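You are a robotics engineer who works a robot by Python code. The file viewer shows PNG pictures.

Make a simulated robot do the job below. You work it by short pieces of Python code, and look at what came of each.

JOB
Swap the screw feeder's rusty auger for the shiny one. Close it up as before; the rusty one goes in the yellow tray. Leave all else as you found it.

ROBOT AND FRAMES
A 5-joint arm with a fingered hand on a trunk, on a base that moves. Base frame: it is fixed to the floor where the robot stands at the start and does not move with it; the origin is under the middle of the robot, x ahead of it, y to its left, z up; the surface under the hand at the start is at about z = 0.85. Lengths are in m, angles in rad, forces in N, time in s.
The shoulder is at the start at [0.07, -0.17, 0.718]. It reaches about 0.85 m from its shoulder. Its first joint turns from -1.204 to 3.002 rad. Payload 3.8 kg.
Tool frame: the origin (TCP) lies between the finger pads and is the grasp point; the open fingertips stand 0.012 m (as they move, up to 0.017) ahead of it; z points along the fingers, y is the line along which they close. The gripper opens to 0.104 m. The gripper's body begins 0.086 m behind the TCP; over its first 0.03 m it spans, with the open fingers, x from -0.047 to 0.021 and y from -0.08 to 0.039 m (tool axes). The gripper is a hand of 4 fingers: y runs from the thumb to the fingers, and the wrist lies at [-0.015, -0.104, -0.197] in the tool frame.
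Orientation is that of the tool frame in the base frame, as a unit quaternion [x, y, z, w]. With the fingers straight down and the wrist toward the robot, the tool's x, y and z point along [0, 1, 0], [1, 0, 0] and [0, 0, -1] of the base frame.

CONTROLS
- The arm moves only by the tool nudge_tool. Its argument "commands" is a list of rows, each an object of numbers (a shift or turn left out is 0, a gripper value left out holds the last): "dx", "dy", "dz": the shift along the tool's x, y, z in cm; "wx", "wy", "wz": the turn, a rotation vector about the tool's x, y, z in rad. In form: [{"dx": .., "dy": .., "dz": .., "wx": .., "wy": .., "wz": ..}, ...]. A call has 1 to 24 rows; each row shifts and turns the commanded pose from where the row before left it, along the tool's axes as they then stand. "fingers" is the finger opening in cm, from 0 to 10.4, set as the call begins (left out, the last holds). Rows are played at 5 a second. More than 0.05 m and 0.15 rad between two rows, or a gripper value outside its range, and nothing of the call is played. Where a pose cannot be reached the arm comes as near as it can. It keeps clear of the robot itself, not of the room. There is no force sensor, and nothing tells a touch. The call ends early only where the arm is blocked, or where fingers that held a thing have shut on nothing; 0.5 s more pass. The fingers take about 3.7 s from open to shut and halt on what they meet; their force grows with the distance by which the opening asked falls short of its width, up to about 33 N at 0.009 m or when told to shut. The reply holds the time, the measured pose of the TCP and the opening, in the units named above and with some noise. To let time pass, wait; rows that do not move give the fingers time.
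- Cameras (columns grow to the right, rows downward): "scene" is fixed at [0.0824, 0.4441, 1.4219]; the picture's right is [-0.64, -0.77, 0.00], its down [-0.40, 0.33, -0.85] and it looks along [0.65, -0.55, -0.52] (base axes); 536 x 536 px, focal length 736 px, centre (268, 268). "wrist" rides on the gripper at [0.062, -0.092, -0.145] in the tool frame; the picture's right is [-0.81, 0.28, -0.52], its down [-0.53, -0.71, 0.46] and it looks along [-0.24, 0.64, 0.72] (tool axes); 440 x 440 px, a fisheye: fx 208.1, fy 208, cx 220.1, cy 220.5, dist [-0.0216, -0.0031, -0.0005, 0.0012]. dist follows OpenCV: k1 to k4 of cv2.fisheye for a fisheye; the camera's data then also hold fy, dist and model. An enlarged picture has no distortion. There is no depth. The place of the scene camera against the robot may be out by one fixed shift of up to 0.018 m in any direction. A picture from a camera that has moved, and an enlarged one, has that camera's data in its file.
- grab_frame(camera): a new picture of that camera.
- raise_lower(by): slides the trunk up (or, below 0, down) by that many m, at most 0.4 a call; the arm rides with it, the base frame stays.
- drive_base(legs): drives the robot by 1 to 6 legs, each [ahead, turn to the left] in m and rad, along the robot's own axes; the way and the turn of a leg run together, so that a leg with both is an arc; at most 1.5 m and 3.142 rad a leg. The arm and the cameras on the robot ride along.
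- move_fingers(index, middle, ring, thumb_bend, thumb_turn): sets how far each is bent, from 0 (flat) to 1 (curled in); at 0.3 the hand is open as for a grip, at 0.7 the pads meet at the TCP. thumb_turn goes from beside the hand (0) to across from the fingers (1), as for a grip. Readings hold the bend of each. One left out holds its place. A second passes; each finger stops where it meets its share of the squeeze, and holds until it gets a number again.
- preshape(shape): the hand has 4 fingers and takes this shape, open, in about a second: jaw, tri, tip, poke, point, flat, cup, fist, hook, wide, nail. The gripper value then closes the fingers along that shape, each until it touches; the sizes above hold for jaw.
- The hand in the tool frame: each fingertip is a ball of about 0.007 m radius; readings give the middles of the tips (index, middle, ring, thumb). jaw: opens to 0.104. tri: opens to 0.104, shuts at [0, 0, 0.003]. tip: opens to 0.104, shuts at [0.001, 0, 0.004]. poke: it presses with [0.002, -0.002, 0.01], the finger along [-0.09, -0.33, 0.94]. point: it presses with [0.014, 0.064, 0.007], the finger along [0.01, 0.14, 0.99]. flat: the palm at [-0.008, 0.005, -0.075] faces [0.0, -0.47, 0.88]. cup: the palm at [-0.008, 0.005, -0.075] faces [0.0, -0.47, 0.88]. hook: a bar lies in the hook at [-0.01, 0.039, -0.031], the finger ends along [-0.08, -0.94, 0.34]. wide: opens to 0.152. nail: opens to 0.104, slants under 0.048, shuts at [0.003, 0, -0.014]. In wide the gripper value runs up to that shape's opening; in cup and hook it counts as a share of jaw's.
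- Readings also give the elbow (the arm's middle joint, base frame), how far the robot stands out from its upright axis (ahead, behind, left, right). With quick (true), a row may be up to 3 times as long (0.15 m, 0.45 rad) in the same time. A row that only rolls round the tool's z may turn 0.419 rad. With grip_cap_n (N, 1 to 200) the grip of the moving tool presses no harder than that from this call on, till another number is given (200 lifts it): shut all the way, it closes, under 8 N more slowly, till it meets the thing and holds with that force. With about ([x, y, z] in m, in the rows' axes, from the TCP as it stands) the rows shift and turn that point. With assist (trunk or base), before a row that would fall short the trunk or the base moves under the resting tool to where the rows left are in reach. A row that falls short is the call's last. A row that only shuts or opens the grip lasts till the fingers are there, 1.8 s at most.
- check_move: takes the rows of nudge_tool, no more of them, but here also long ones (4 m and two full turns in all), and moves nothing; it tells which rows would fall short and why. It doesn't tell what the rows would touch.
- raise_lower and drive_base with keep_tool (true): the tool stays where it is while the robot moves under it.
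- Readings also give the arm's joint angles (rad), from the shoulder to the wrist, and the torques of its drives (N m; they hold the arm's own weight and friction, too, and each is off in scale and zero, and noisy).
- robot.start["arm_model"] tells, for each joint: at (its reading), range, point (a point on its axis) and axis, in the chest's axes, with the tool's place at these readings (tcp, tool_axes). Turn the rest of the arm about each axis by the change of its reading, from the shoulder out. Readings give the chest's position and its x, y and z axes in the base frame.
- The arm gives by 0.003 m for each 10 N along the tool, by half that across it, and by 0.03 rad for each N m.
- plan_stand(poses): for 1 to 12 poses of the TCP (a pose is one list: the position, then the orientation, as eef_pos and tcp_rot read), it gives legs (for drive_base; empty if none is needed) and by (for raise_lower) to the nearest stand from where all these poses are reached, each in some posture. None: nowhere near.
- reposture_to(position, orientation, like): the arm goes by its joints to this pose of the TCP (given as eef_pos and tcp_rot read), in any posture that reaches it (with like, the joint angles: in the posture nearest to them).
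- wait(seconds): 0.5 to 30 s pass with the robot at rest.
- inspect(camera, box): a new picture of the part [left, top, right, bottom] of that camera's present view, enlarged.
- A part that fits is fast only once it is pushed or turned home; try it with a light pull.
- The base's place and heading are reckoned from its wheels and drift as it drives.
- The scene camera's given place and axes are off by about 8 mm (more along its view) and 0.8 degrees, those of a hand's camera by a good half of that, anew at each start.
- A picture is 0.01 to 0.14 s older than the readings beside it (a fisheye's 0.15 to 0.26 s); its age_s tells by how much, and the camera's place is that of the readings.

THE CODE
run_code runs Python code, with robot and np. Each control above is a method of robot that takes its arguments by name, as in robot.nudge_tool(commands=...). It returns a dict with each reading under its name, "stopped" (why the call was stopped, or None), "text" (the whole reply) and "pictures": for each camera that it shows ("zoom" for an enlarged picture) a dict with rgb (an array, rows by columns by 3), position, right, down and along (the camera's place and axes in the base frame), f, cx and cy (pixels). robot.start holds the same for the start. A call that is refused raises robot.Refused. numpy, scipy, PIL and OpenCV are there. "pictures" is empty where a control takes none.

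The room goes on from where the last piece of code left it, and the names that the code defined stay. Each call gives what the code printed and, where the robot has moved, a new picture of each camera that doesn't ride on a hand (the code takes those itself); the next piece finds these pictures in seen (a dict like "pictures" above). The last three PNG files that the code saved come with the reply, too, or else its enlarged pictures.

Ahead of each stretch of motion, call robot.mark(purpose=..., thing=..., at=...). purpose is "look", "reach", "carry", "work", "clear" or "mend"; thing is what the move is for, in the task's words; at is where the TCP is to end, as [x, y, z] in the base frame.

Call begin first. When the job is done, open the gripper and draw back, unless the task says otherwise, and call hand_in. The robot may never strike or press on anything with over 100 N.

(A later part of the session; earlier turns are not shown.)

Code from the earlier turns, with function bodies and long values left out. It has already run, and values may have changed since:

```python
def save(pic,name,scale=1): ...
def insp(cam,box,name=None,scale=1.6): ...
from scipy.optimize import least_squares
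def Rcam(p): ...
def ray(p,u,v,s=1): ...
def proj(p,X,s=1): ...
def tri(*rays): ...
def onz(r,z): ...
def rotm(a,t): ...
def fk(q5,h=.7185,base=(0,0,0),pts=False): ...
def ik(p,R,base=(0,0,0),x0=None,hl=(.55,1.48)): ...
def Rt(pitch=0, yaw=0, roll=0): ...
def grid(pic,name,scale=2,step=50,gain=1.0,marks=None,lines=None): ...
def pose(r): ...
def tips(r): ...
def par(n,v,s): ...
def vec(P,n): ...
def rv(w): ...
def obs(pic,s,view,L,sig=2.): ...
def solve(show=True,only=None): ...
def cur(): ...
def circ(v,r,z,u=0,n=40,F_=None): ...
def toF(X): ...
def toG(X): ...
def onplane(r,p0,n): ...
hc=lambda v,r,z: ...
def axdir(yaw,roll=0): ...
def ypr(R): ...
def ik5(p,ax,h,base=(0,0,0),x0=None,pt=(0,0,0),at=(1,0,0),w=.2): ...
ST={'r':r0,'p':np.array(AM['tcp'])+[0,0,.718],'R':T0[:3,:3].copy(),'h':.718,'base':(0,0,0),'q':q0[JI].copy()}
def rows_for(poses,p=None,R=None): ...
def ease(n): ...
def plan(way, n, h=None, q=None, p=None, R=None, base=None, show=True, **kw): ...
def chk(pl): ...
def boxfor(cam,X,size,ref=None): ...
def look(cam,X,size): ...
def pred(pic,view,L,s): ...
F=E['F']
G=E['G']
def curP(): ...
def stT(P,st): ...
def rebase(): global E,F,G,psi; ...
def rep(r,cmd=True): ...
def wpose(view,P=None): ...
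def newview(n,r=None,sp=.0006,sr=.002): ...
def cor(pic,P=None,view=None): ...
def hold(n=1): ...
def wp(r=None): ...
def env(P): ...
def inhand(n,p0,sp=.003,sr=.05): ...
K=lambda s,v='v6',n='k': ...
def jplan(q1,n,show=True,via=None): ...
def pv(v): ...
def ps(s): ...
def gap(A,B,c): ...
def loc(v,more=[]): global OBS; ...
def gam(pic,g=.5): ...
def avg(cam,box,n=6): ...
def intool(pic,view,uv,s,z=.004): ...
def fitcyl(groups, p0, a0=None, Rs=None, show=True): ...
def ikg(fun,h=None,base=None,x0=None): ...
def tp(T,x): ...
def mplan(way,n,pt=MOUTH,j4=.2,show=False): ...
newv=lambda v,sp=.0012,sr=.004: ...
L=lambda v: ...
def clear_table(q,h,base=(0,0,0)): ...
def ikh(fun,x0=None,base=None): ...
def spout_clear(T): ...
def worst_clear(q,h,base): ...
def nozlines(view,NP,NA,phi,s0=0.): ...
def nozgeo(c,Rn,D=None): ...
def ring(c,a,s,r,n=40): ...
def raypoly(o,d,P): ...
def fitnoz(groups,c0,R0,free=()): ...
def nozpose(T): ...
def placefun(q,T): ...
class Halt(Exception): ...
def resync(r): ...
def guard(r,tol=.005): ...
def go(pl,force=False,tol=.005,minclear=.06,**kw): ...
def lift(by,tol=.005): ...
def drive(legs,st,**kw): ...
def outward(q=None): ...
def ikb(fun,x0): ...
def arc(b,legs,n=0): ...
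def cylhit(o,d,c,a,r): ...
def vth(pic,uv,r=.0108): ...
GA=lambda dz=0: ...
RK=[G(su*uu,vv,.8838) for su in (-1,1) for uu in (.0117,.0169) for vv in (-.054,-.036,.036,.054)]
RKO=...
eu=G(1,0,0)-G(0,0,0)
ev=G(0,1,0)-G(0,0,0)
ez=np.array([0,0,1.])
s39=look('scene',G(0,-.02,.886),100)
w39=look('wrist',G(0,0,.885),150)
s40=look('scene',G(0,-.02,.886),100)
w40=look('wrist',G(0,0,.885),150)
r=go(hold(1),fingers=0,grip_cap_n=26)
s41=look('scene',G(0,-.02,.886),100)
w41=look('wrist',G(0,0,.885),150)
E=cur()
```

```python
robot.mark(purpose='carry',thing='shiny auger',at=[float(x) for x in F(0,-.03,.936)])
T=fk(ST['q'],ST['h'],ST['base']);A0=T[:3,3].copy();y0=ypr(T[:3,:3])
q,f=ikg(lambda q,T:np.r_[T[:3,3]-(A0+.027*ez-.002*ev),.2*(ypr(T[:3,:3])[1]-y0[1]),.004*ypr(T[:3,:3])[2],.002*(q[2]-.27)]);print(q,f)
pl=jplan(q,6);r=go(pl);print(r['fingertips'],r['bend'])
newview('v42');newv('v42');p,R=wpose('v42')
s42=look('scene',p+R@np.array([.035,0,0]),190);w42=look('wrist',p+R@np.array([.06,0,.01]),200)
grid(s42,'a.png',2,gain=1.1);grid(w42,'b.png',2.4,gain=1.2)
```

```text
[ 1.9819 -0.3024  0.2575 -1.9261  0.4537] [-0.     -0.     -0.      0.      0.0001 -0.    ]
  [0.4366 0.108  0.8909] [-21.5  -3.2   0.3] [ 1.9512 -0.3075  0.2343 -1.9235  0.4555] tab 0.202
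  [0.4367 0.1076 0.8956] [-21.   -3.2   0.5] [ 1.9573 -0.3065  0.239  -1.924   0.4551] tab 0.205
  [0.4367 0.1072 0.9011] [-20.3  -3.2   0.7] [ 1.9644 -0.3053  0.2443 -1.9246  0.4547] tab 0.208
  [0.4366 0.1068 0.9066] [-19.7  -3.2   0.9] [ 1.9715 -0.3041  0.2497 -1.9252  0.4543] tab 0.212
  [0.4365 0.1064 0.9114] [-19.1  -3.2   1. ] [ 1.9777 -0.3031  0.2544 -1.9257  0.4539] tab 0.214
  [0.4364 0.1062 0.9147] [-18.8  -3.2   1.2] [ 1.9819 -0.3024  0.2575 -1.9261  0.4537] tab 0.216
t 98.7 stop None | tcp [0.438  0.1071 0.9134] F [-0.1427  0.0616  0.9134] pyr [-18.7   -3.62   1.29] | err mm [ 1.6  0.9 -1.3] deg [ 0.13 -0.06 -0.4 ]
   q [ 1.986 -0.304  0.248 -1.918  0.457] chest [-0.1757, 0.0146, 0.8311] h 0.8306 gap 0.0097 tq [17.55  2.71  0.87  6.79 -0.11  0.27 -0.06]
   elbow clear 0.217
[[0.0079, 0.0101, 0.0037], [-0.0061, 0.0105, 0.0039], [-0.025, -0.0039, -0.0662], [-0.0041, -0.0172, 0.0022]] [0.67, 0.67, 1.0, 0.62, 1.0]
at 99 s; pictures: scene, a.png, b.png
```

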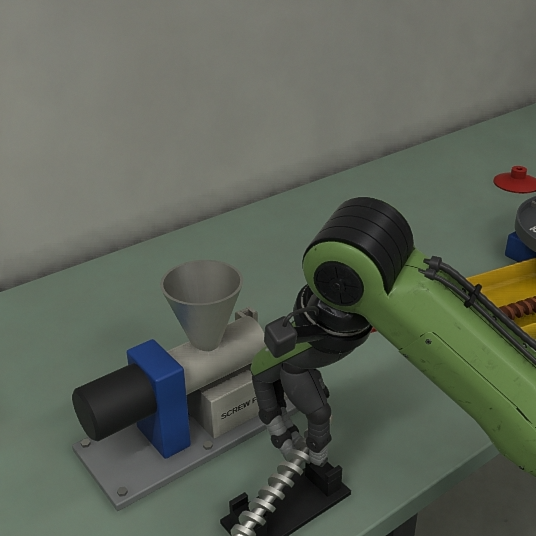

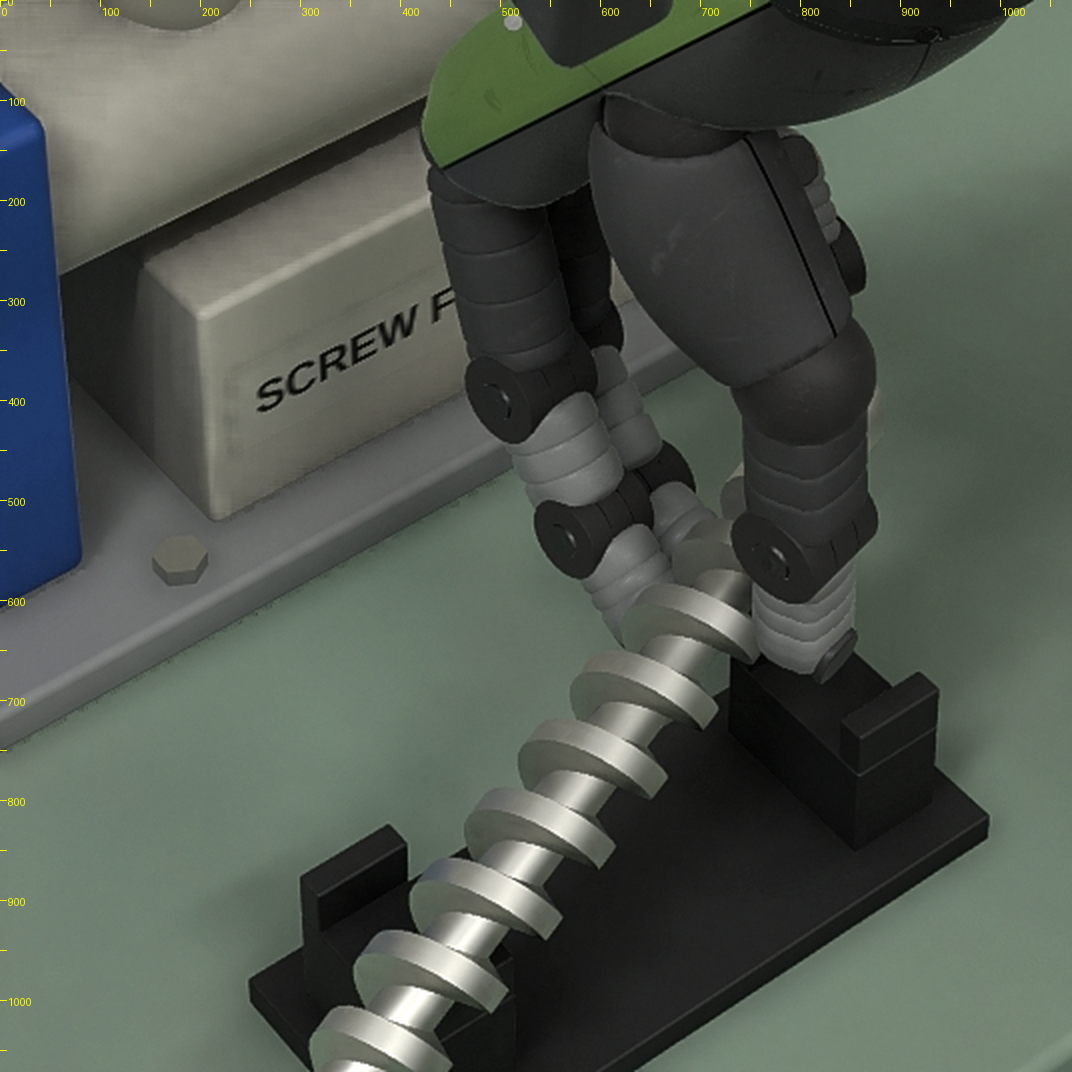

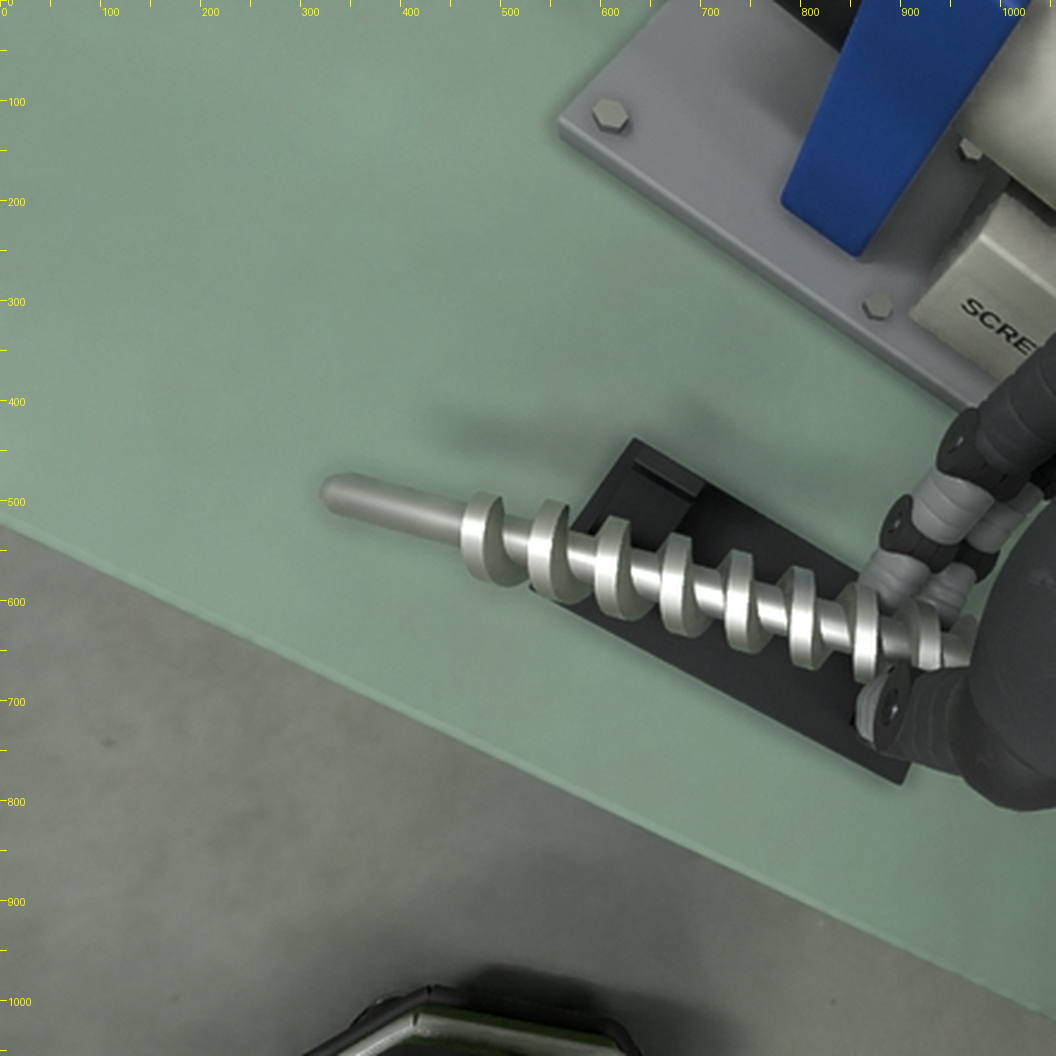

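```python
s42b=avg('scene',boxfor('scene',G(-.015,.03,.895),110),3);w42b=avg('wrist',boxfor('wrist',G(-.015,.055,.895),110),3);w42c=avg('wrist',boxfor('wrist',p,60),3)
grid(gam(s42b,.7),'a.png',2);grid(gam(w42b,.7),'b.png',2.4);grid(gam(w42c,.7),'c.png',2.4)
```

```text
at 99 s; pictures: a.png, b.png, c.png
```

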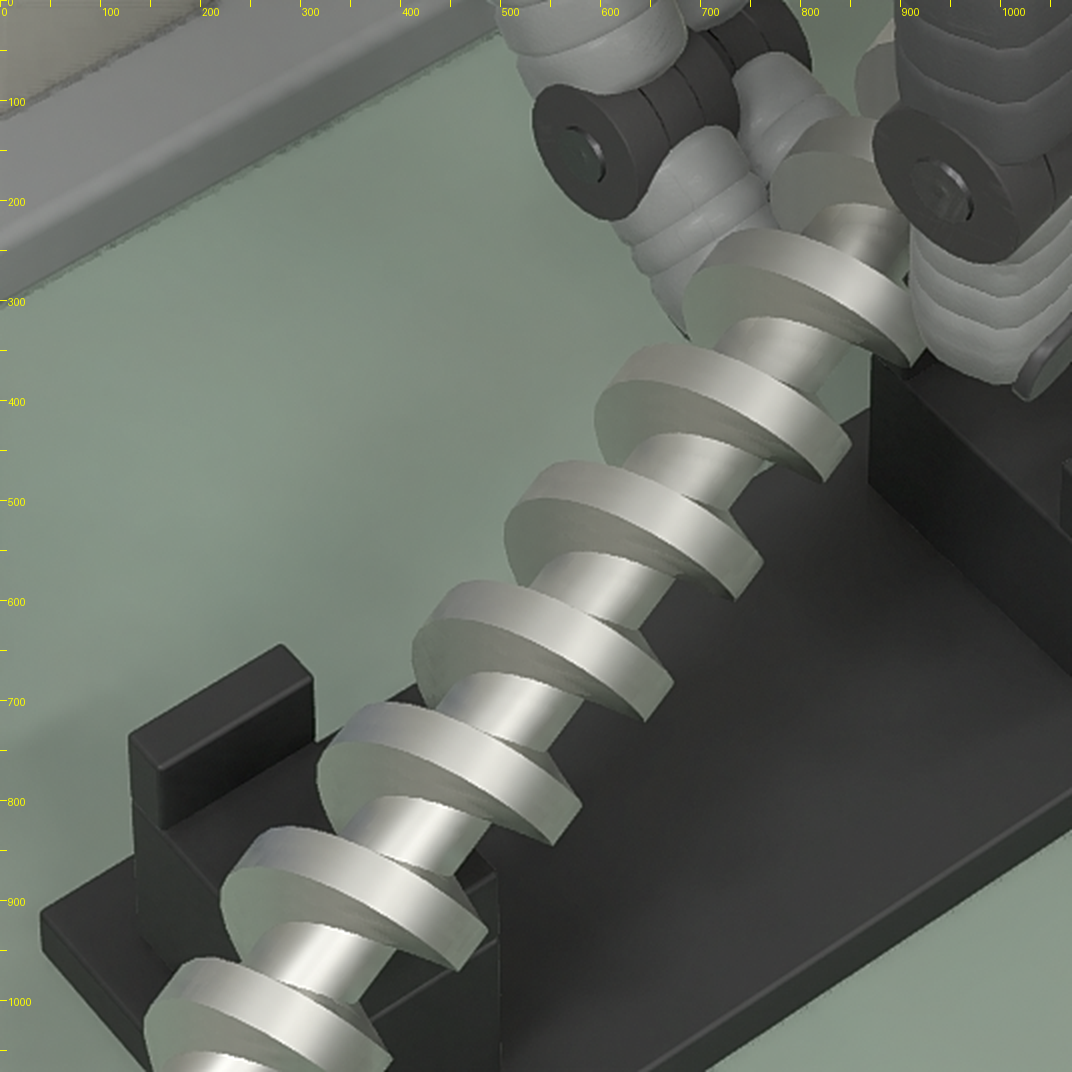

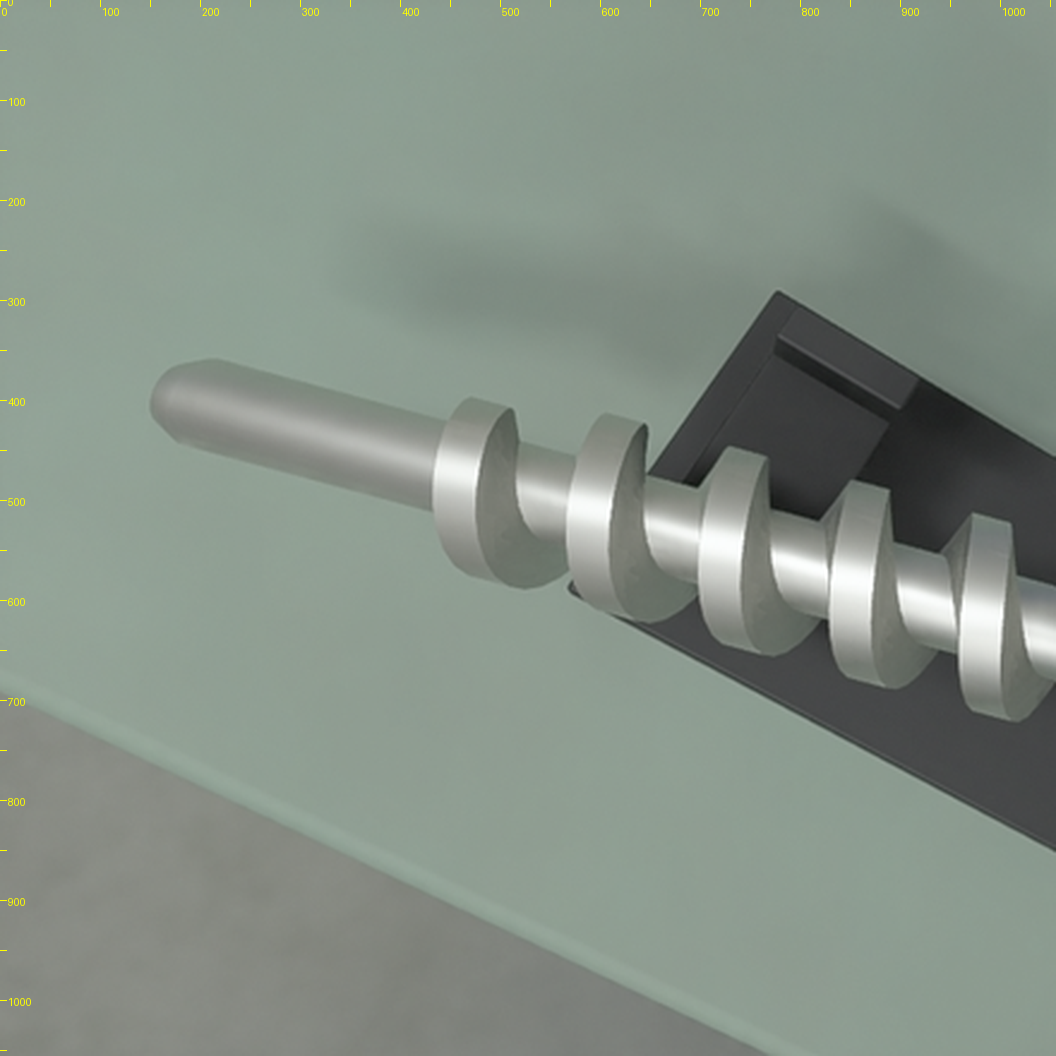

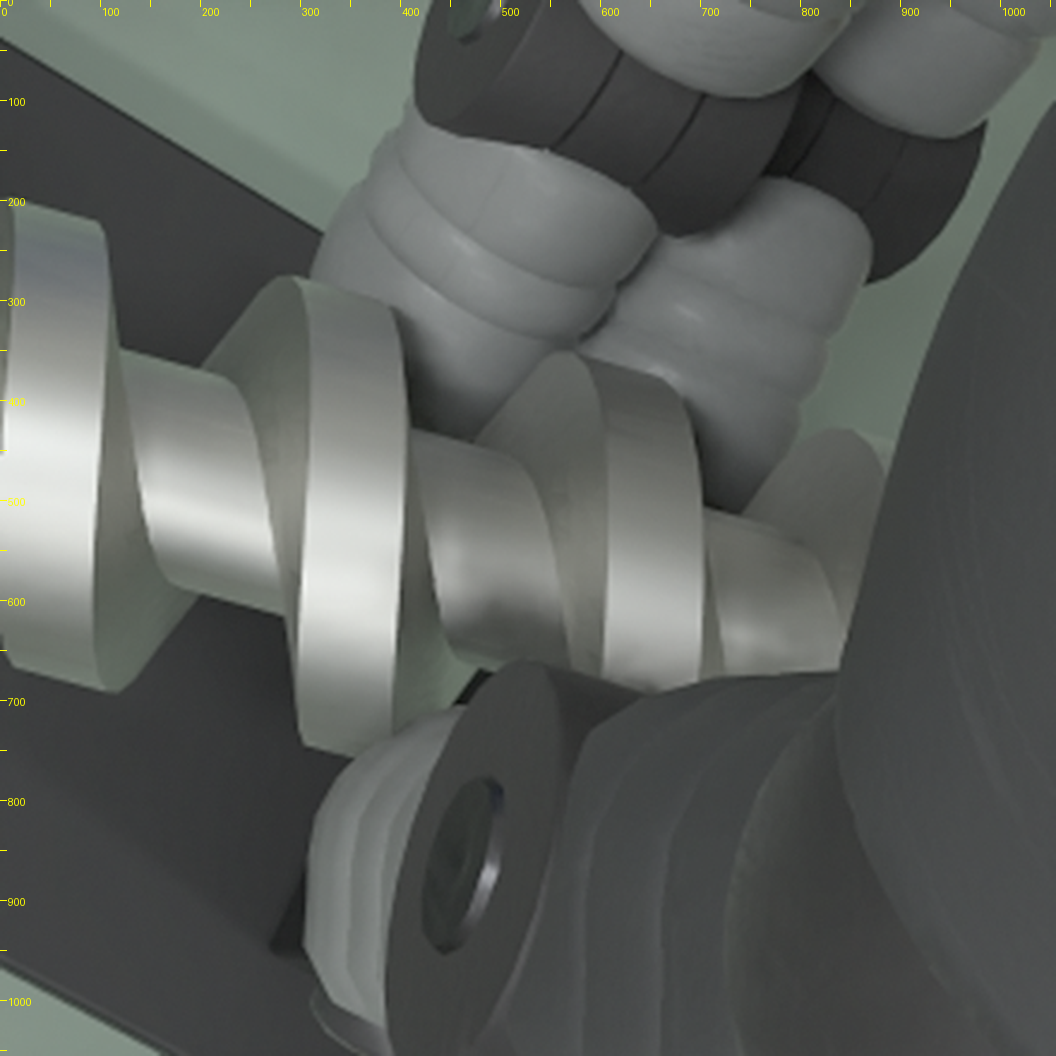

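```python
gS=[(s42b,'v42',2,'f',[(693,270),(604,386),(514,506),(422,626),(327,748),(230,874),(841,459),(752,578),(661,700),(570,824),(476,948)])]
gW=[(w42b,'v42',2.4,'s',[(250,368),(420,413),(220,454),(410,505)]),(w42b,'v42',2.4,'f',[(630,419),(750,451),(872,485),(994,517),(490,582),(870,683),(992,716)]),(w42c,'v42',2.4,'f',[(60,210),(350,290),(630,369),(60,680)])]
c,a=fitcyl(gS+gW,p+R@np.array([0,-.003,.001]),a0=axdir(.17,-.2),Rs=dict(s=.0048,f=.0108))
print(toG(c),R.T@(c-p),R.T@a)
for t in (.04,.055,.065,.075,.09,.13): print(t,toG(c+a*t))
o,d=ray(cor(w42b),150,402,2.4);t=np.linalg.lstsq(np.c_[a,-d],o-c,rcond=None)[0];print(t)
print([toG(E['TIP']('v42',i)) for E in [cur()] for i in (0,1,3)])
```

```text
centre F [-0.1458  0.0619  0.9147] yaw,roll deg [  7.94 -21.41] R [0.0053 0.0108] res mm [-0.  -0.  -0.2 -0.2 -0.1 -0.1 -0.1 -0.1 -0.1  0.  -0.1 -0.   0.1  0.1 -0.   0.3  0.3  0.2  0.2  0.5  0.1  0.1  0.1 -0.1 -0.2 -0.   0.3 -0. ]
[-0.0002 -0.0193  0.9147] [ 0.0003 -0.0034 -0.0002] [ 0.9037 -0.0531  0.4249]
0.04 [-0.0074  0.0172  0.9001]
0.055 [-0.0101  0.0309  0.8946]
0.065 [-0.0119  0.04    0.8909]
0.075 [-0.0137  0.0492  0.8873]
0.09 [-0.0164  0.0629  0.8818]
0.13 [-0.0236  0.0994  0.8672]
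[0.1425 0.2218]
[array([ 0.012 , -0.0119,  0.9067]), array([ 0.0122, -0.0259,  0.906 ]), array([-0.0152, -0.0233,  0.9176])]
at 99 s; pictures: none, as the robot has not moved
```

```python
PITCH=.01395
def helix(c,a,ph,s0=-.06,s1=.1,off=0,rr=.0108,n=900):
    e1=np.cross(a,[0,0,1.]);e1/=np.linalg.norm(e1);e2=np.cross(e1,a);s=np.linspace(s0,s1,n);th=ph+s/PITCH*2*np.pi
    return c+np.outer(s+off,a)+rr*(np.outer(np.sin(th),e1)+np.outer(np.cos(th),e2))
def rayline(o,d,P):
    W=P-o;Q=W-np.outer(W@d,d);A_=Q[:-1];B_=Q[1:]-Q[:-1];t=np.clip(-(A_*B_).sum(1)/((B_*B_).sum(1)+1e-18),0,1);return np.linalg.norm(A_+B_*t[:,None],axis=1).min()
def fitaug(groups,c0,a0,ph0,Lend=.130,show=True,sl=.002):
    # keys: s/f silhouettes, hr/hf rear/front crest edge, end = shank end centre
    e1=np.cross(a0,[0,0,1.]);e1/=np.linalg.norm(e1);e2=np.cross(e1,a0)
    rays=[(k,ray(cor(pic,view=view),*uv,s)) for pic,view,s,k,L in groups for uv in L]
    def mk(x): a=a0+x[2]*e1+x[3]*e2;return c0+x[0]*e1+x[1]*e2,a/np.linalg.norm(a)
    def f(x):
        c,a=mk(x);out=[];H={'hr':helix(c,a,ph0+x[4],off=.002),'hf':helix(c,a,ph0+x[4],off=-.002)}
        for k,(o,d) in rays:
            if k in H: out.append(rayline(o,d,H[k]))
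            elif k=='end': out.append(rayline(o,d,ring(c,a,Lend+x[5],.003,60)))
            else: n=np.cross(a,d);out.append(abs((o-c)@n)/np.linalg.norm(n)-dict(s=.005,f=.0108)[k])
        return np.r_[np.array(out)/.0003,x[5]/sl]
    s=least_squares(f,np.zeros(6),x_scale=[.001,.001,.01,.01,.2,.001],loss='soft_l1');c,a=mk(s.x)
    if show: print('F',toF(c),'G',toG(c),'yaw,roll',np.degrees([np.arctan2(-a[0],a[1]),np.arcsin(a[2])]).round(2),'ph %.2f L %.4f'%(ph0+s.x[4],Lend+s.x[5]),'cost %.1f'%s.cost,(s.fun*.3).round(1))
    return c,a,ph0+s.x[4]
gH=[(s42b,'v42',2,'hr',[(835,290),(745,405),(655,524),(560,645),(465,768),(368,893)]),(w42b,'v42',2.4,'hf',[(476,480),(608,515),(741,540),(871,580),(1001,610)]),(w42c,'v42',2.4,'hr',[(302,560),(605,600)]),(w42b,'v42',2.4,'end',[(150,402)])]
for ph0 in np.arange(0,6.2,1.57): c,a,ph=fitaug(gS+gW+gH,p+R@np.array([0,-.003,.001]),axdir(.17,-.25),ph0,sl=.004)
```

```text
F [-0.1463  0.0621  0.9155] G [-0.0007 -0.0192  0.9155] yaw,roll [  8.01 -20.58] ph 2.32 L 0.1422 cost 40.5 [-0.1 -0.2 -0.5 -0.6 -0.6 -0.6 -0.1  0.   0.1  0.3  0.3  0.3  0.4  0.1  0.   0.3  0.4  0.2  0.3  0.2 -0.2 -0.3  0.2  0.1 -0.1 -0.4  0.9  0.7  0.5  0.1  0.2
  0.6  3.2  2.3  1.4  0.1  0.   0.4  0.4  0.   0.9]
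F [-0.1463  0.0621  0.9155] G [-0.0007 -0.0192  0.9155] yaw,roll [  8.01 -20.6 ] ph 2.32 L 0.1380 cost 39.6 [-0.1 -0.2 -0.5 -0.6 -0.6 -0.6 -0.1  0.   0.1  0.3  0.3  0.3  0.4  0.1  0.   0.3  0.4  0.2  0.3  0.2 -0.2 -0.3  0.2  0.1 -0.1 -0.4  0.9  0.7  0.5  0.1  0.2
  0.6  3.2  2.3  1.4  0.1  0.   0.4  0.4  0.   0.6]
F [-0.1463  0.0621  0.9155] G [-0.0007 -0.0192  0.9155] yaw,roll [  8.01 -20.58] ph 2.32 L 0.1422 cost 40.5 [-0.1 -0.2 -0.5 -0.6 -0.6 -0.6 -0.1  0.   0.1  0.3  0.3  0.3  0.4  0.1  0.   0.3  0.4  0.2  0.3  0.2 -0.2 -0.3  0.2  0.1 -0.1 -0.4  0.9  0.7  0.5  0.1  0.2
  0.6  3.2  2.3  1.4  0.1  0.   0.4  0.4  0.   0.9]
F [-0.1463  0.0621  0.9155] G [-0.0007 -0.0192  0.9155] yaw,roll [  8.01 -20.6 ] ph 2.32 L 0.1380 cost 39.6 [-0.1 -0.2 -0.5 -0.6 -0.6 -0.6 -0.1  0.   0.1  0.3  0.3  0.3  0.4  0.1  0.   0.3  0.4  0.2  0.3  0.2 -0.2 -0.3  0.2  0.1 -0.1 -0.4  0.9  0.7  0.5  0.1  0.2
  0.6  3.2  2.3  1.4  0.1  0.   0.4  0.4  0.   0.6]
at 99 s; pictures: none, as the robot has not moved
```

```python
for gg in (gW+gH[1:],gS+gH[:1]):
  for ph0 in (1.6,2.8):
    c,a,ph=fitaug(gg,p+R@np.array([0,-.003,.001]),axdir(.17,-.25),ph0,sl=.004)
    print('   tool',R.T@(c-p),R.T@a,[toG(c+a*t).round(4) for t in (.055,.075,.13)])
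```

```text
F [-0.1459  0.0619  0.9144] G [-0.0003 -0.0193  0.9144] yaw,roll [  8.87 -14.99] ph 2.02 L 0.1294 cost 2.7 [-0.1  0.  -0.1 -0.1 -0.3 -0.2 -0.2 -0.  -0.2 -0.3 -0.2 -0.1 -0.1 -0.2 -0.3  0.   0.1  0.1  0.1  0.   0.1  0.2  0.  -0. ]
   tool [ 0.0003 -0.0033  0.    ] [ 0.9371 -0.1082  0.3319] [array([-0.0114,  0.0326,  0.9002]), array([-0.0154,  0.0515,  0.895 ]), array([-0.0265,  0.1035,  0.8808])]
F [-0.1459  0.0619  0.9144] G [-0.0003 -0.0193  0.9144] yaw,roll [  8.87 -14.99] ph 2.02 L 0.1294 cost 2.7 [-0.1  0.  -0.1 -0.1 -0.3 -0.2 -0.2 -0.  -0.2 -0.3 -0.2 -0.1 -0.1 -0.2 -0.3  0.   0.1  0.1  0.1  0.   0.1  0.2  0.  -0. ]
   tool [ 0.0003 -0.0033  0.    ] [ 0.9371 -0.1082  0.3319] [array([-0.0114,  0.0326,  0.9002]), array([-0.0154,  0.0515,  0.895 ]), array([-0.0265,  0.1035,  0.8808])]
F [-0.142   0.061   0.9076] G [ 0.0036 -0.0202  0.9076] yaw,roll [  8.35 -20.87] ph 4.74 L 0.1300 cost 0.3 [ 0.   0.  -0.1 -0.1  0.   0.1 -0.  -0.  -0.   0.1 -0.   0.1  0.1  0.1  0.   0.   0.   0. ]
   tool [-0.0007  0.0025  0.0052] [ 0.9058 -0.0627  0.4189] [array([-0.0067,  0.0301,  0.8881]), array([-0.0104,  0.0484,  0.8809]), array([-0.0207,  0.0988,  0.8613])]
F [-0.1419  0.061   0.9075] G [ 0.0037 -0.0203  0.9075] yaw,roll [  8.32 -20.93] ph 4.76 L 0.1300 cost 0.3 [ 0.   0.  -0.1 -0.1  0.   0.1 -0.  -0.  -0.   0.1 -0.   0.1  0.1  0.1  0.   0.   0.   0. ]
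   tool [-0.0007  0.0026  0.0053] [ 0.9056 -0.0618  0.4197] [array([-0.0066,  0.0301,  0.8879]), array([-0.0103,  0.0484,  0.8807]), array([-0.0206,  0.0987,  0.8611])]
at 99 s; pictures: none, as the robot has not moved
```

```python
def cplan(pts,n,fun,show=False,pt=np.zeros(3)):
    T=fk(ST['q'],ST['h'],ST['base']);W=np.array([tp(T,pt)]+list(pts));s=np.r_[0,np.cumsum(np.linalg.norm(np.diff(W,axis=0),axis=1))];s/=s[-1];q=ST['q'];out=[];qs=[];es=[]
    for t in ease(n):
        w=np.array([np.interp(t,s,W[:,i]) for i in range(3)])
        q,f=ikg(lambda q,T:np.r_[tp(T,pt)-w,fun(q,T,t)],x0=q);T=fk(q,ST['h'],ST['base']);out.append((T[:3,3],T[:3,:3]));qs.append(q);es.append(np.abs(f[:3]).max())
        if show: print(' ',T[:3,3],np.degrees(ypr(T[:3,:3])).round(1),q,'%.3f'%clear_table(q,ST['h'],ST['base']))
    return dict(poses=out,q=q,qs=qs,e=max(es))
robot.mark(purpose='mend',thing='shiny auger',at=[float(x) for x in ST['p']-[0,0,.027]])
P0=ST['p'].copy()
pl=cplan([P0+.013*eu+.000*ez,P0+.013*eu-.008*ez,P0+.010*eu-.014*ez],9,lambda q,T,t:np.r_[.2*(ypr(T[:3,:3])[1]-y0[1]),.004*ypr(T[:3,:3])[2],.002*(q[2]-.27)],show=True)
r=go(pl);print(r['fingertips'],r['bend'])
newview('v43');newv('v43');p,R=wpose('v43')
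s43=look('scene',G(0,.02,.89),150);w43=look('wrist',G(0,.04,.89),170)
grid(gam(s43,.8),'a.png',2);grid(gam(w43,.8),'b.png',2.4)
```

```text
[0.4384 0.1061 0.9147] [-18.4  -3.2   1.3] [ 1.982  -0.301   0.2555 -1.9171  0.4533] 0.216
  [0.4413 0.1059 0.9147] [-17.9  -3.2   1.6] [ 1.9822 -0.299   0.2528 -1.9046  0.4528] 0.216
  [0.4446 0.1057 0.9147] [-17.3  -3.2   1.9] [ 1.9823 -0.2966  0.2496 -1.8896  0.4523] 0.215
  [0.4484 0.1055 0.9147] [-16.6  -3.2   2.3] [ 1.9823 -0.294   0.2461 -1.873   0.4519] 0.215
  [0.4494 0.1055 0.9119] [-16.8  -3.2   2.3] [ 1.9772 -0.2934  0.246  -1.8704  0.4515] 0.213
  [0.4494 0.1055 0.9082] [-17.2  -3.2   2.2] [ 1.9703 -0.2937  0.2471 -1.8732  0.4512] 0.210
  [0.4486 0.1055 0.905 ] [-17.8  -3.2   2. ] [ 1.9658 -0.2946  0.2459 -1.8777  0.451 ] 0.208
  [0.4473 0.1056 0.9025] [-18.3  -3.2   1.8] [ 1.9596 -0.2955  0.2508 -1.8865  0.4511] 0.206
  [0.4464 0.1056 0.9007] [-18.7  -3.2   1.7] [ 1.9575 -0.2963  0.2493 -1.8903  0.4511] 0.205
t 100.6 stop stopped in row 9: the held thing left the tool; the commanded pose is now the measured one | tcp [0.4491 0.1062 0.9033] F [-0.1316  0.0613  0.9033] pyr [-18.14  -3.43   2.24] | err mm [2.7 0.6 2.6] deg [ 0.52 -0.62 -0.23]
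   q [ 1.953 -0.295  0.262 -1.887  0.456] chest [-0.1758, 0.0145, 0.8311] h 0.8306 gap 0.0 tq [17.15  1.31  0.87  6.5  -0.05  0.11  0.01]
   !! stopped in row 9: the held thing left the tool; the commanded pose is now the measured one
   elbow clear 0.205
Traceback (most recent call last):
  File "code108", line 11, in <module>
    r=go(pl);print(r['fingertips'],r['bend'])
  File "code61", line 14, in go
    r=robot.nudge_tool(commands=rows,**kw);ST['p'],ST['R']=pl['poses'][-1];ST['q']=pl['q'];rep(r);print('   elbow clear %.3f'%clear_table(np.array(r['joint angles'])[JI],ST['h'],ST['base']));return guard(r,tol)
                                                                                                                                                                                                      ~~~~~^^^^^^^
  File "code61", line 6, in guard
    if r['stopped'] or 'out of reach' in r['text']: resync(r);raise Halt(str(r['stopped'])+' (state resynced)')
                                                              ^^^^^^^^^^^^^^^^^^^^^^^^^^^^^^^^^^^^^^^^^^^^^^^^^
Halt: stopped in row 9: the held thing left the tool; the commanded pose is now the measured one (state resynced)
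at 101 s; pictures: scene
```

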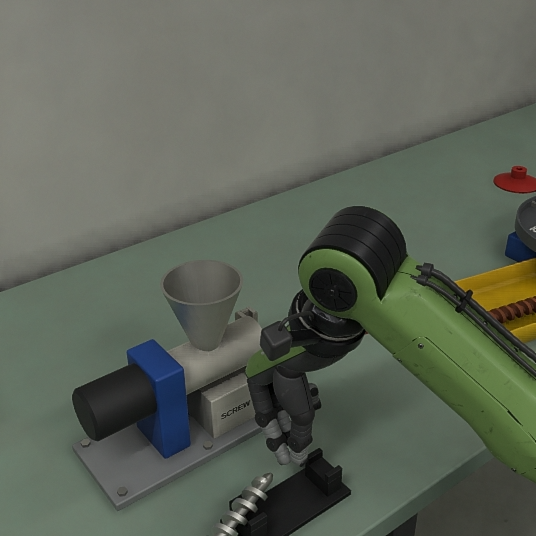

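```python
r=ST['r'];print(r['fingertips'],r['bend'])
newview('v43');newv('v43');p,R=wpose('v43')
s43=look('scene',G(0,.05,.89),110);w43=look('wrist',G(0,.09,.88),170);w43f=robot.grab_frame(camera='wrist')['pictures']['wrist']
grid(gam(s43,.8),'a.png',2);grid(cor(gam(w43,.8)),'b.png',2.4,marks=RK);grid(w43f,'c.png',2.4)
```

```text
[[0.0095, 0.0051, 0.0045], [-0.0086, 0.003, 0.0034], [-0.0253, -0.0062, -0.0552], [0.0017, -0.0062, 0.0029]] [0.7, 0.71, 0.95, 0.7, 1.0]
at 101 s; pictures: a.png, b.png, c.png
```

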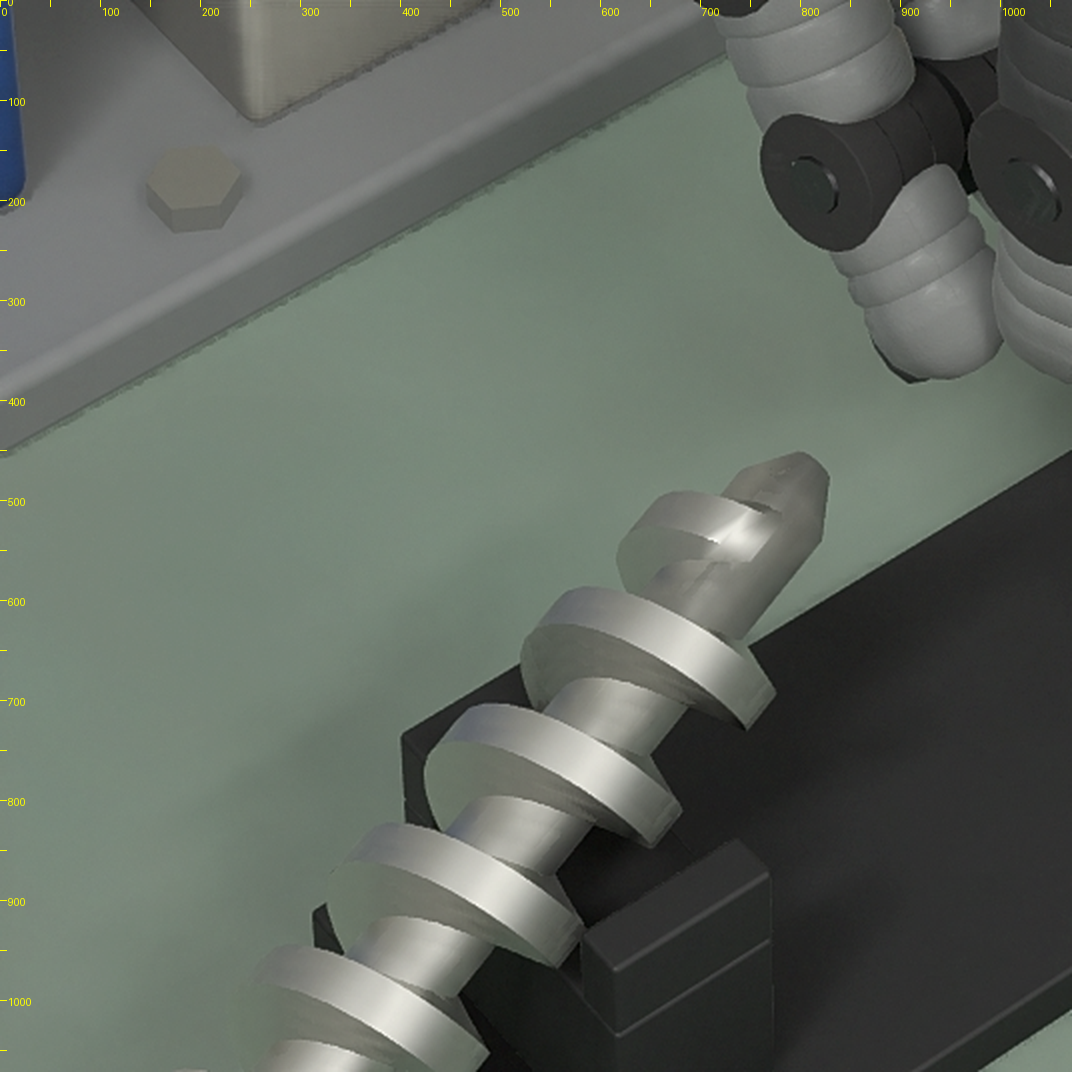

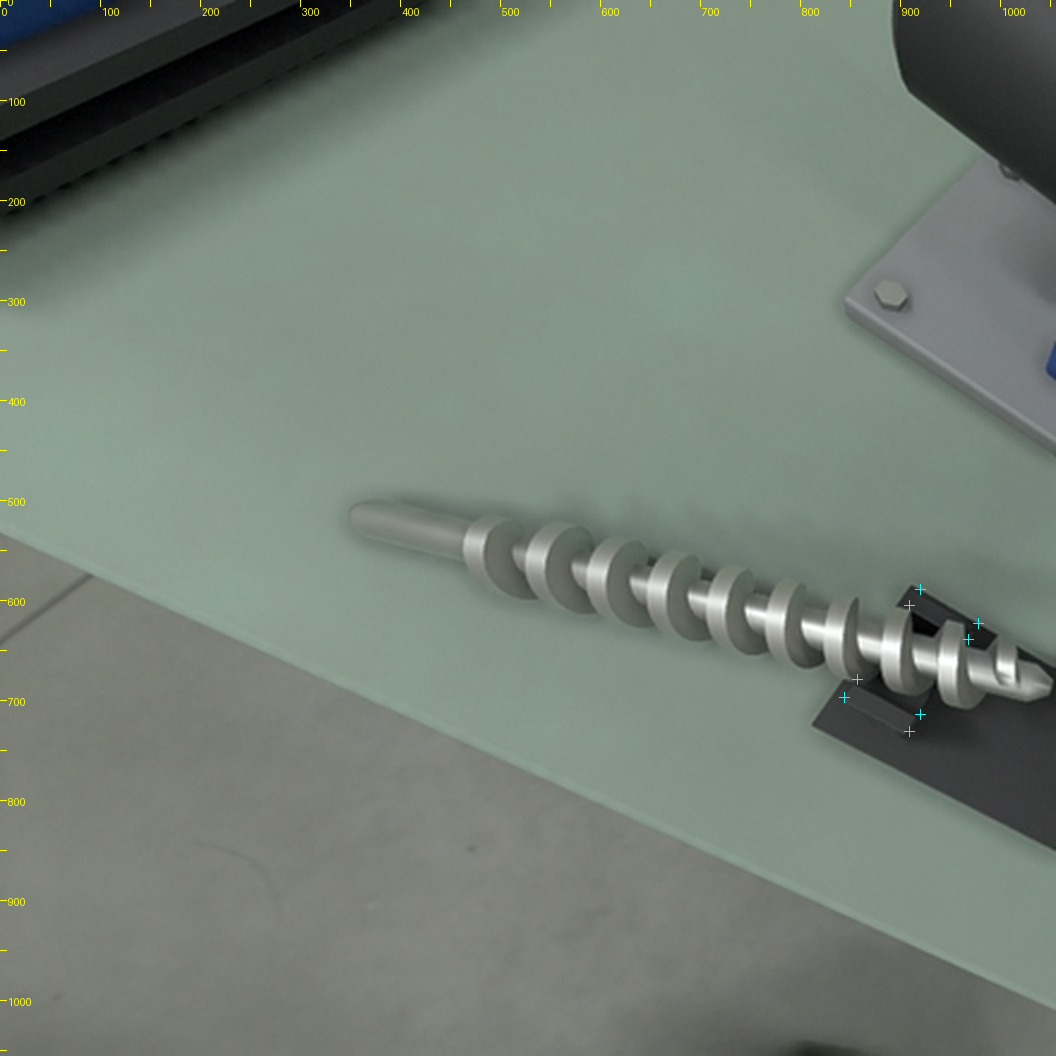

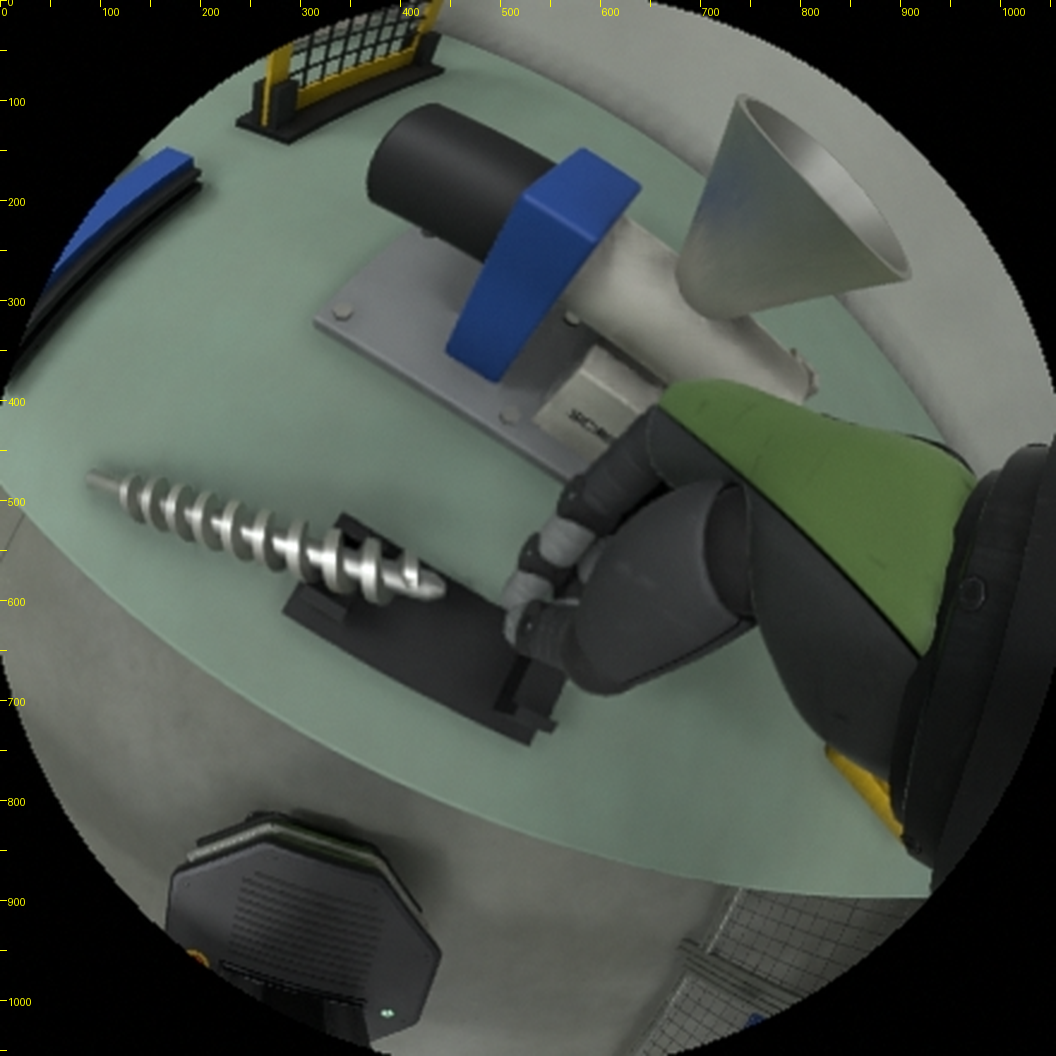

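```python
w43b=avg('wrist',boxfor('wrist',G(0,.045,.885),90),3);w43c=avg('wrist',boxfor('wrist',G(-.02,.13,.865),90),3)
grid(cor(gam(w43b,.7)),'b.png',2.4,marks=RK);grid(gam(w43c,.7),'c.png',2.4)
pred(w43b,'v43',[f'G({a[0]},{a[1]},.8838)' for a,u,v in RKO[:8]],2.4);pred(s43,'v43',['TIP("v43",0)'],2)
```

```text
[('G(0.0169,0.054,.8838)', 613, 302), ('G(0.0117,0.054,.8838)', 580, 351), ('G(0.0169,0.036,.8838)', 795, 408), ('G(0.0117,0.036,.8838)', 764, 457), ('G(-0.0117,0.054,.8838)', 417, 584), ('G(-0.0169,0.054,.8838)', 378, 639), ('G(-0.0117,0.036,.8838)', 615, 690), ('G(-0.0169,0.036,.8838)', 580, 746)]
[('TIP("v43",0)', 935, 303)]
at 101 s; pictures: b.png, c.png
```

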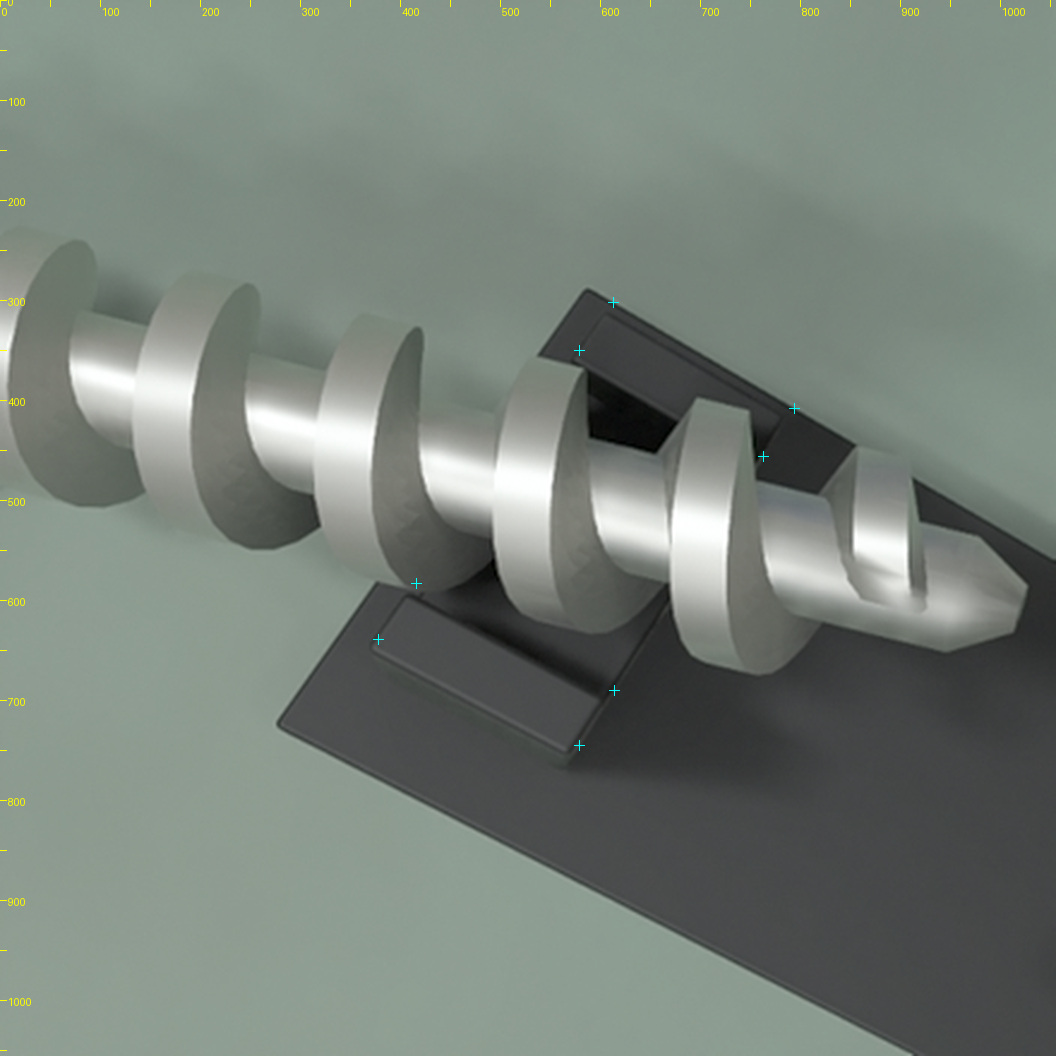

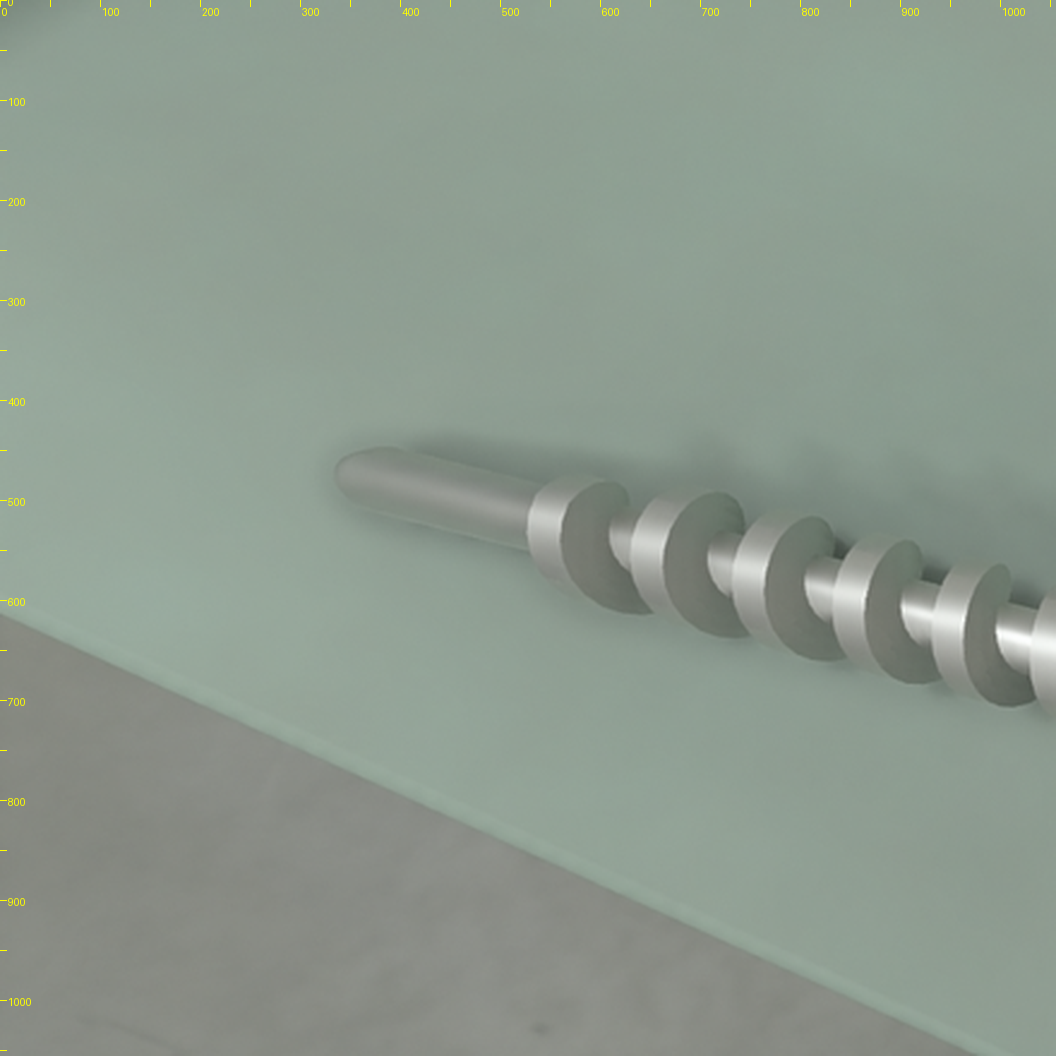

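```python
obs(w43b,2.4,'v43',[('G(0.0169,0.054,.8838)',606,313),('G(0.0117,0.054,.8838)',572,361),('G(0.0169,0.036,.8838)',787,418),('G(-0.0117,0.054,.8838)',408,593),('G(-0.0169,0.054,.8838)',369,648),('G(-0.0117,0.036,.8838)',606,698),('G(-0.0169,0.036,.8838)',570,754)],4)
obs(s43,2,'v43',[('TIP("v43",0)',935,308)],6)
loc('v43')
def fitA(groups,N0,a0,ph0=None,show=True,prior=None,L0=.174,sl=.002):
    e1=np.cross(a0,[0,0,1.]);e1/=np.linalg.norm(e1);e2=np.cross(e1,a0)
    rays=[(k,ray(cor(pic,view=view),*uv,s)) for pic,view,s,dd in groups for k,L in dd.items() for uv in L]
    def mk(x): a=a0+x[3]*e1+x[4]*e2;return N0+x[:3],a/np.linalg.norm(a)
    def f(x,hel=True):
        c,a=mk(x);out=[];H={'hr':helix(c,a,x[5],.01,.145,off=.002),'hf':helix(c,a,x[5],.01,.145,off=-.002)}
        for k,(o,d) in rays:
            if k in H: out.append(rayline(o,d,H[k])*hel)
            elif k=='end': out.append(rayline(o,d,ring(c,a,L0+x[6],.003,40)))
            elif k=='nose': out.append(rayline(o,d,ring(c,a,0,.002,40)))
            elif k=='cone': out.append(rayline(o,d,ring(c,a,.005,.005,40)))
            else: n=np.cross(a,d);out.append(abs((o-c)@n)/np.linalg.norm(n)-dict(s=.005,f=.0108)[k])
        return np.r_[np.array(out)/.0003,x[6]/sl,prior(c,a) if prior else []]
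    kw=dict(x_scale=[.001]*3+[.01,.01,.2,.001],loss='soft_l1')
    x=least_squares(lambda x:np.r_[f(x,False),x[:3]/.01],np.zeros(7),**kw).x
    if any(k in('hr','hf') for k,_ in rays):
        phs=np.arange(0,6.28,.2);x[5]=phs[np.argmin([np.abs(f(np.r_[x[:5],t,x[6]])).sum() for t in phs])]
    s=least_squares(f,x,**kw);c,a=mk(s.x)
    if show: print('nose',c,'F',toF(c),'G',toG(c),'yaw,roll',np.degrees([np.arctan2(-a[0],a[1]),np.arcsin(a[2])]).round(2),'ph %.2f L %.4f'%(s.x[5],L0+s.x[6]),'cost %.1f'%s.cost,(s.fun*.3).round(1))
    return c,a,s.x[5]
g43=[(w43b,'v43',2.4,dict(nose=[(1028,587),(1016,632)],cone=[(979,536),(947,652)],s=[(880,637),(950,529),(790,488),(620,444),(285,362),(110,317)],f=[(560,362),(722,403),(390,320),(215,274),(720,666),(550,627)],hf=[(727,540),(551,500),(372,465),(190,425)],hr=[(670,545),(494,510),(314,470),(133,425)])),
 (w43c,'v43',2.4,dict(end=[(335,470)],s=[(420,453),(520,477),(400,518),(510,545)],hf=[(561,540),(662,563),(764,587),(864,610),(964,634)],hr=[(528,530),(630,556),(732,580),(832,603),(932,628)])),
 (s43,'v43',2,dict(nose=[(802,452),(830,478)],cone=[(822,541)],s=[(785,586),(733,487)],f=[(765,707),(670,826),(571,946),(535,627),(438,744),(340,863)],hr=[(675,655),(578,772),(481,890),(381,1012)]))]
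N43,a43,ph43=fitA(g43,G(.012,.013,.893),axdir(.24,-.2))
for t in (.044,.058,.072,.08,.14,.174): print(t,toG(N43+a43*t),N43+a43*t)
```

```text
b5x=-0.0042±0.0001; b5y=0.0027±0.0007; b5t=0.0007±0.0010
rms 0.49422979641145487
true tcp F [-0.1307  0.0611  0.9029] [-18.1052  -3.4988   2.2966] cmd F [-0.1322  0.0612  0.9022] [-18.1681  -3.4414   2.1378]
nose [0.4461 0.1374 0.8974] F [-0.1364  0.0923  0.8974] G [0.0092 0.0111 0.8974] yaw,roll [  9.95 -14.05] ph 1.24 L 0.1791 cost 13.3 [ 0.1  0.1  0.1  0.   0.   0.1  0.1  0.2 -0.1 -0.  -0.3 -0.2 -0.4 -0.3 -0.4 -0.1  0.   0.1  0.1  0.1  0.4  0.2  0.2  0.2  0.1 -0.1  0.1 -0.  -0.1  0.3  0.1
  0.2  0.1  0.2  0.   0.1  0.1  0.3  0.2  0.2  0.1  0.  -0.1 -0.4 -0.3 -0.3 -0.5 -0.4 -0.4 -0.4  0.   0.   0.2  0.2  0.8]
0.044 [-0.0005  0.0527  0.8867] [0.4387 0.1795 0.8867]
0.058 [-0.0036  0.0659  0.8833] [0.4364 0.1929 0.8833]
0.072 [-0.0066  0.0791  0.8799] [0.434  0.2062 0.8799]
0.08 [-0.0084  0.0867  0.878 ] [0.4327 0.2139 0.878 ]
0.14 [-0.0216  0.1434  0.8634] [0.4226 0.2712 0.8634]
0.174 [-0.0291  0.1755  0.8551] [0.4169 0.3037 0.8551]
at 101 s; pictures: none, as the robot has not moved
```

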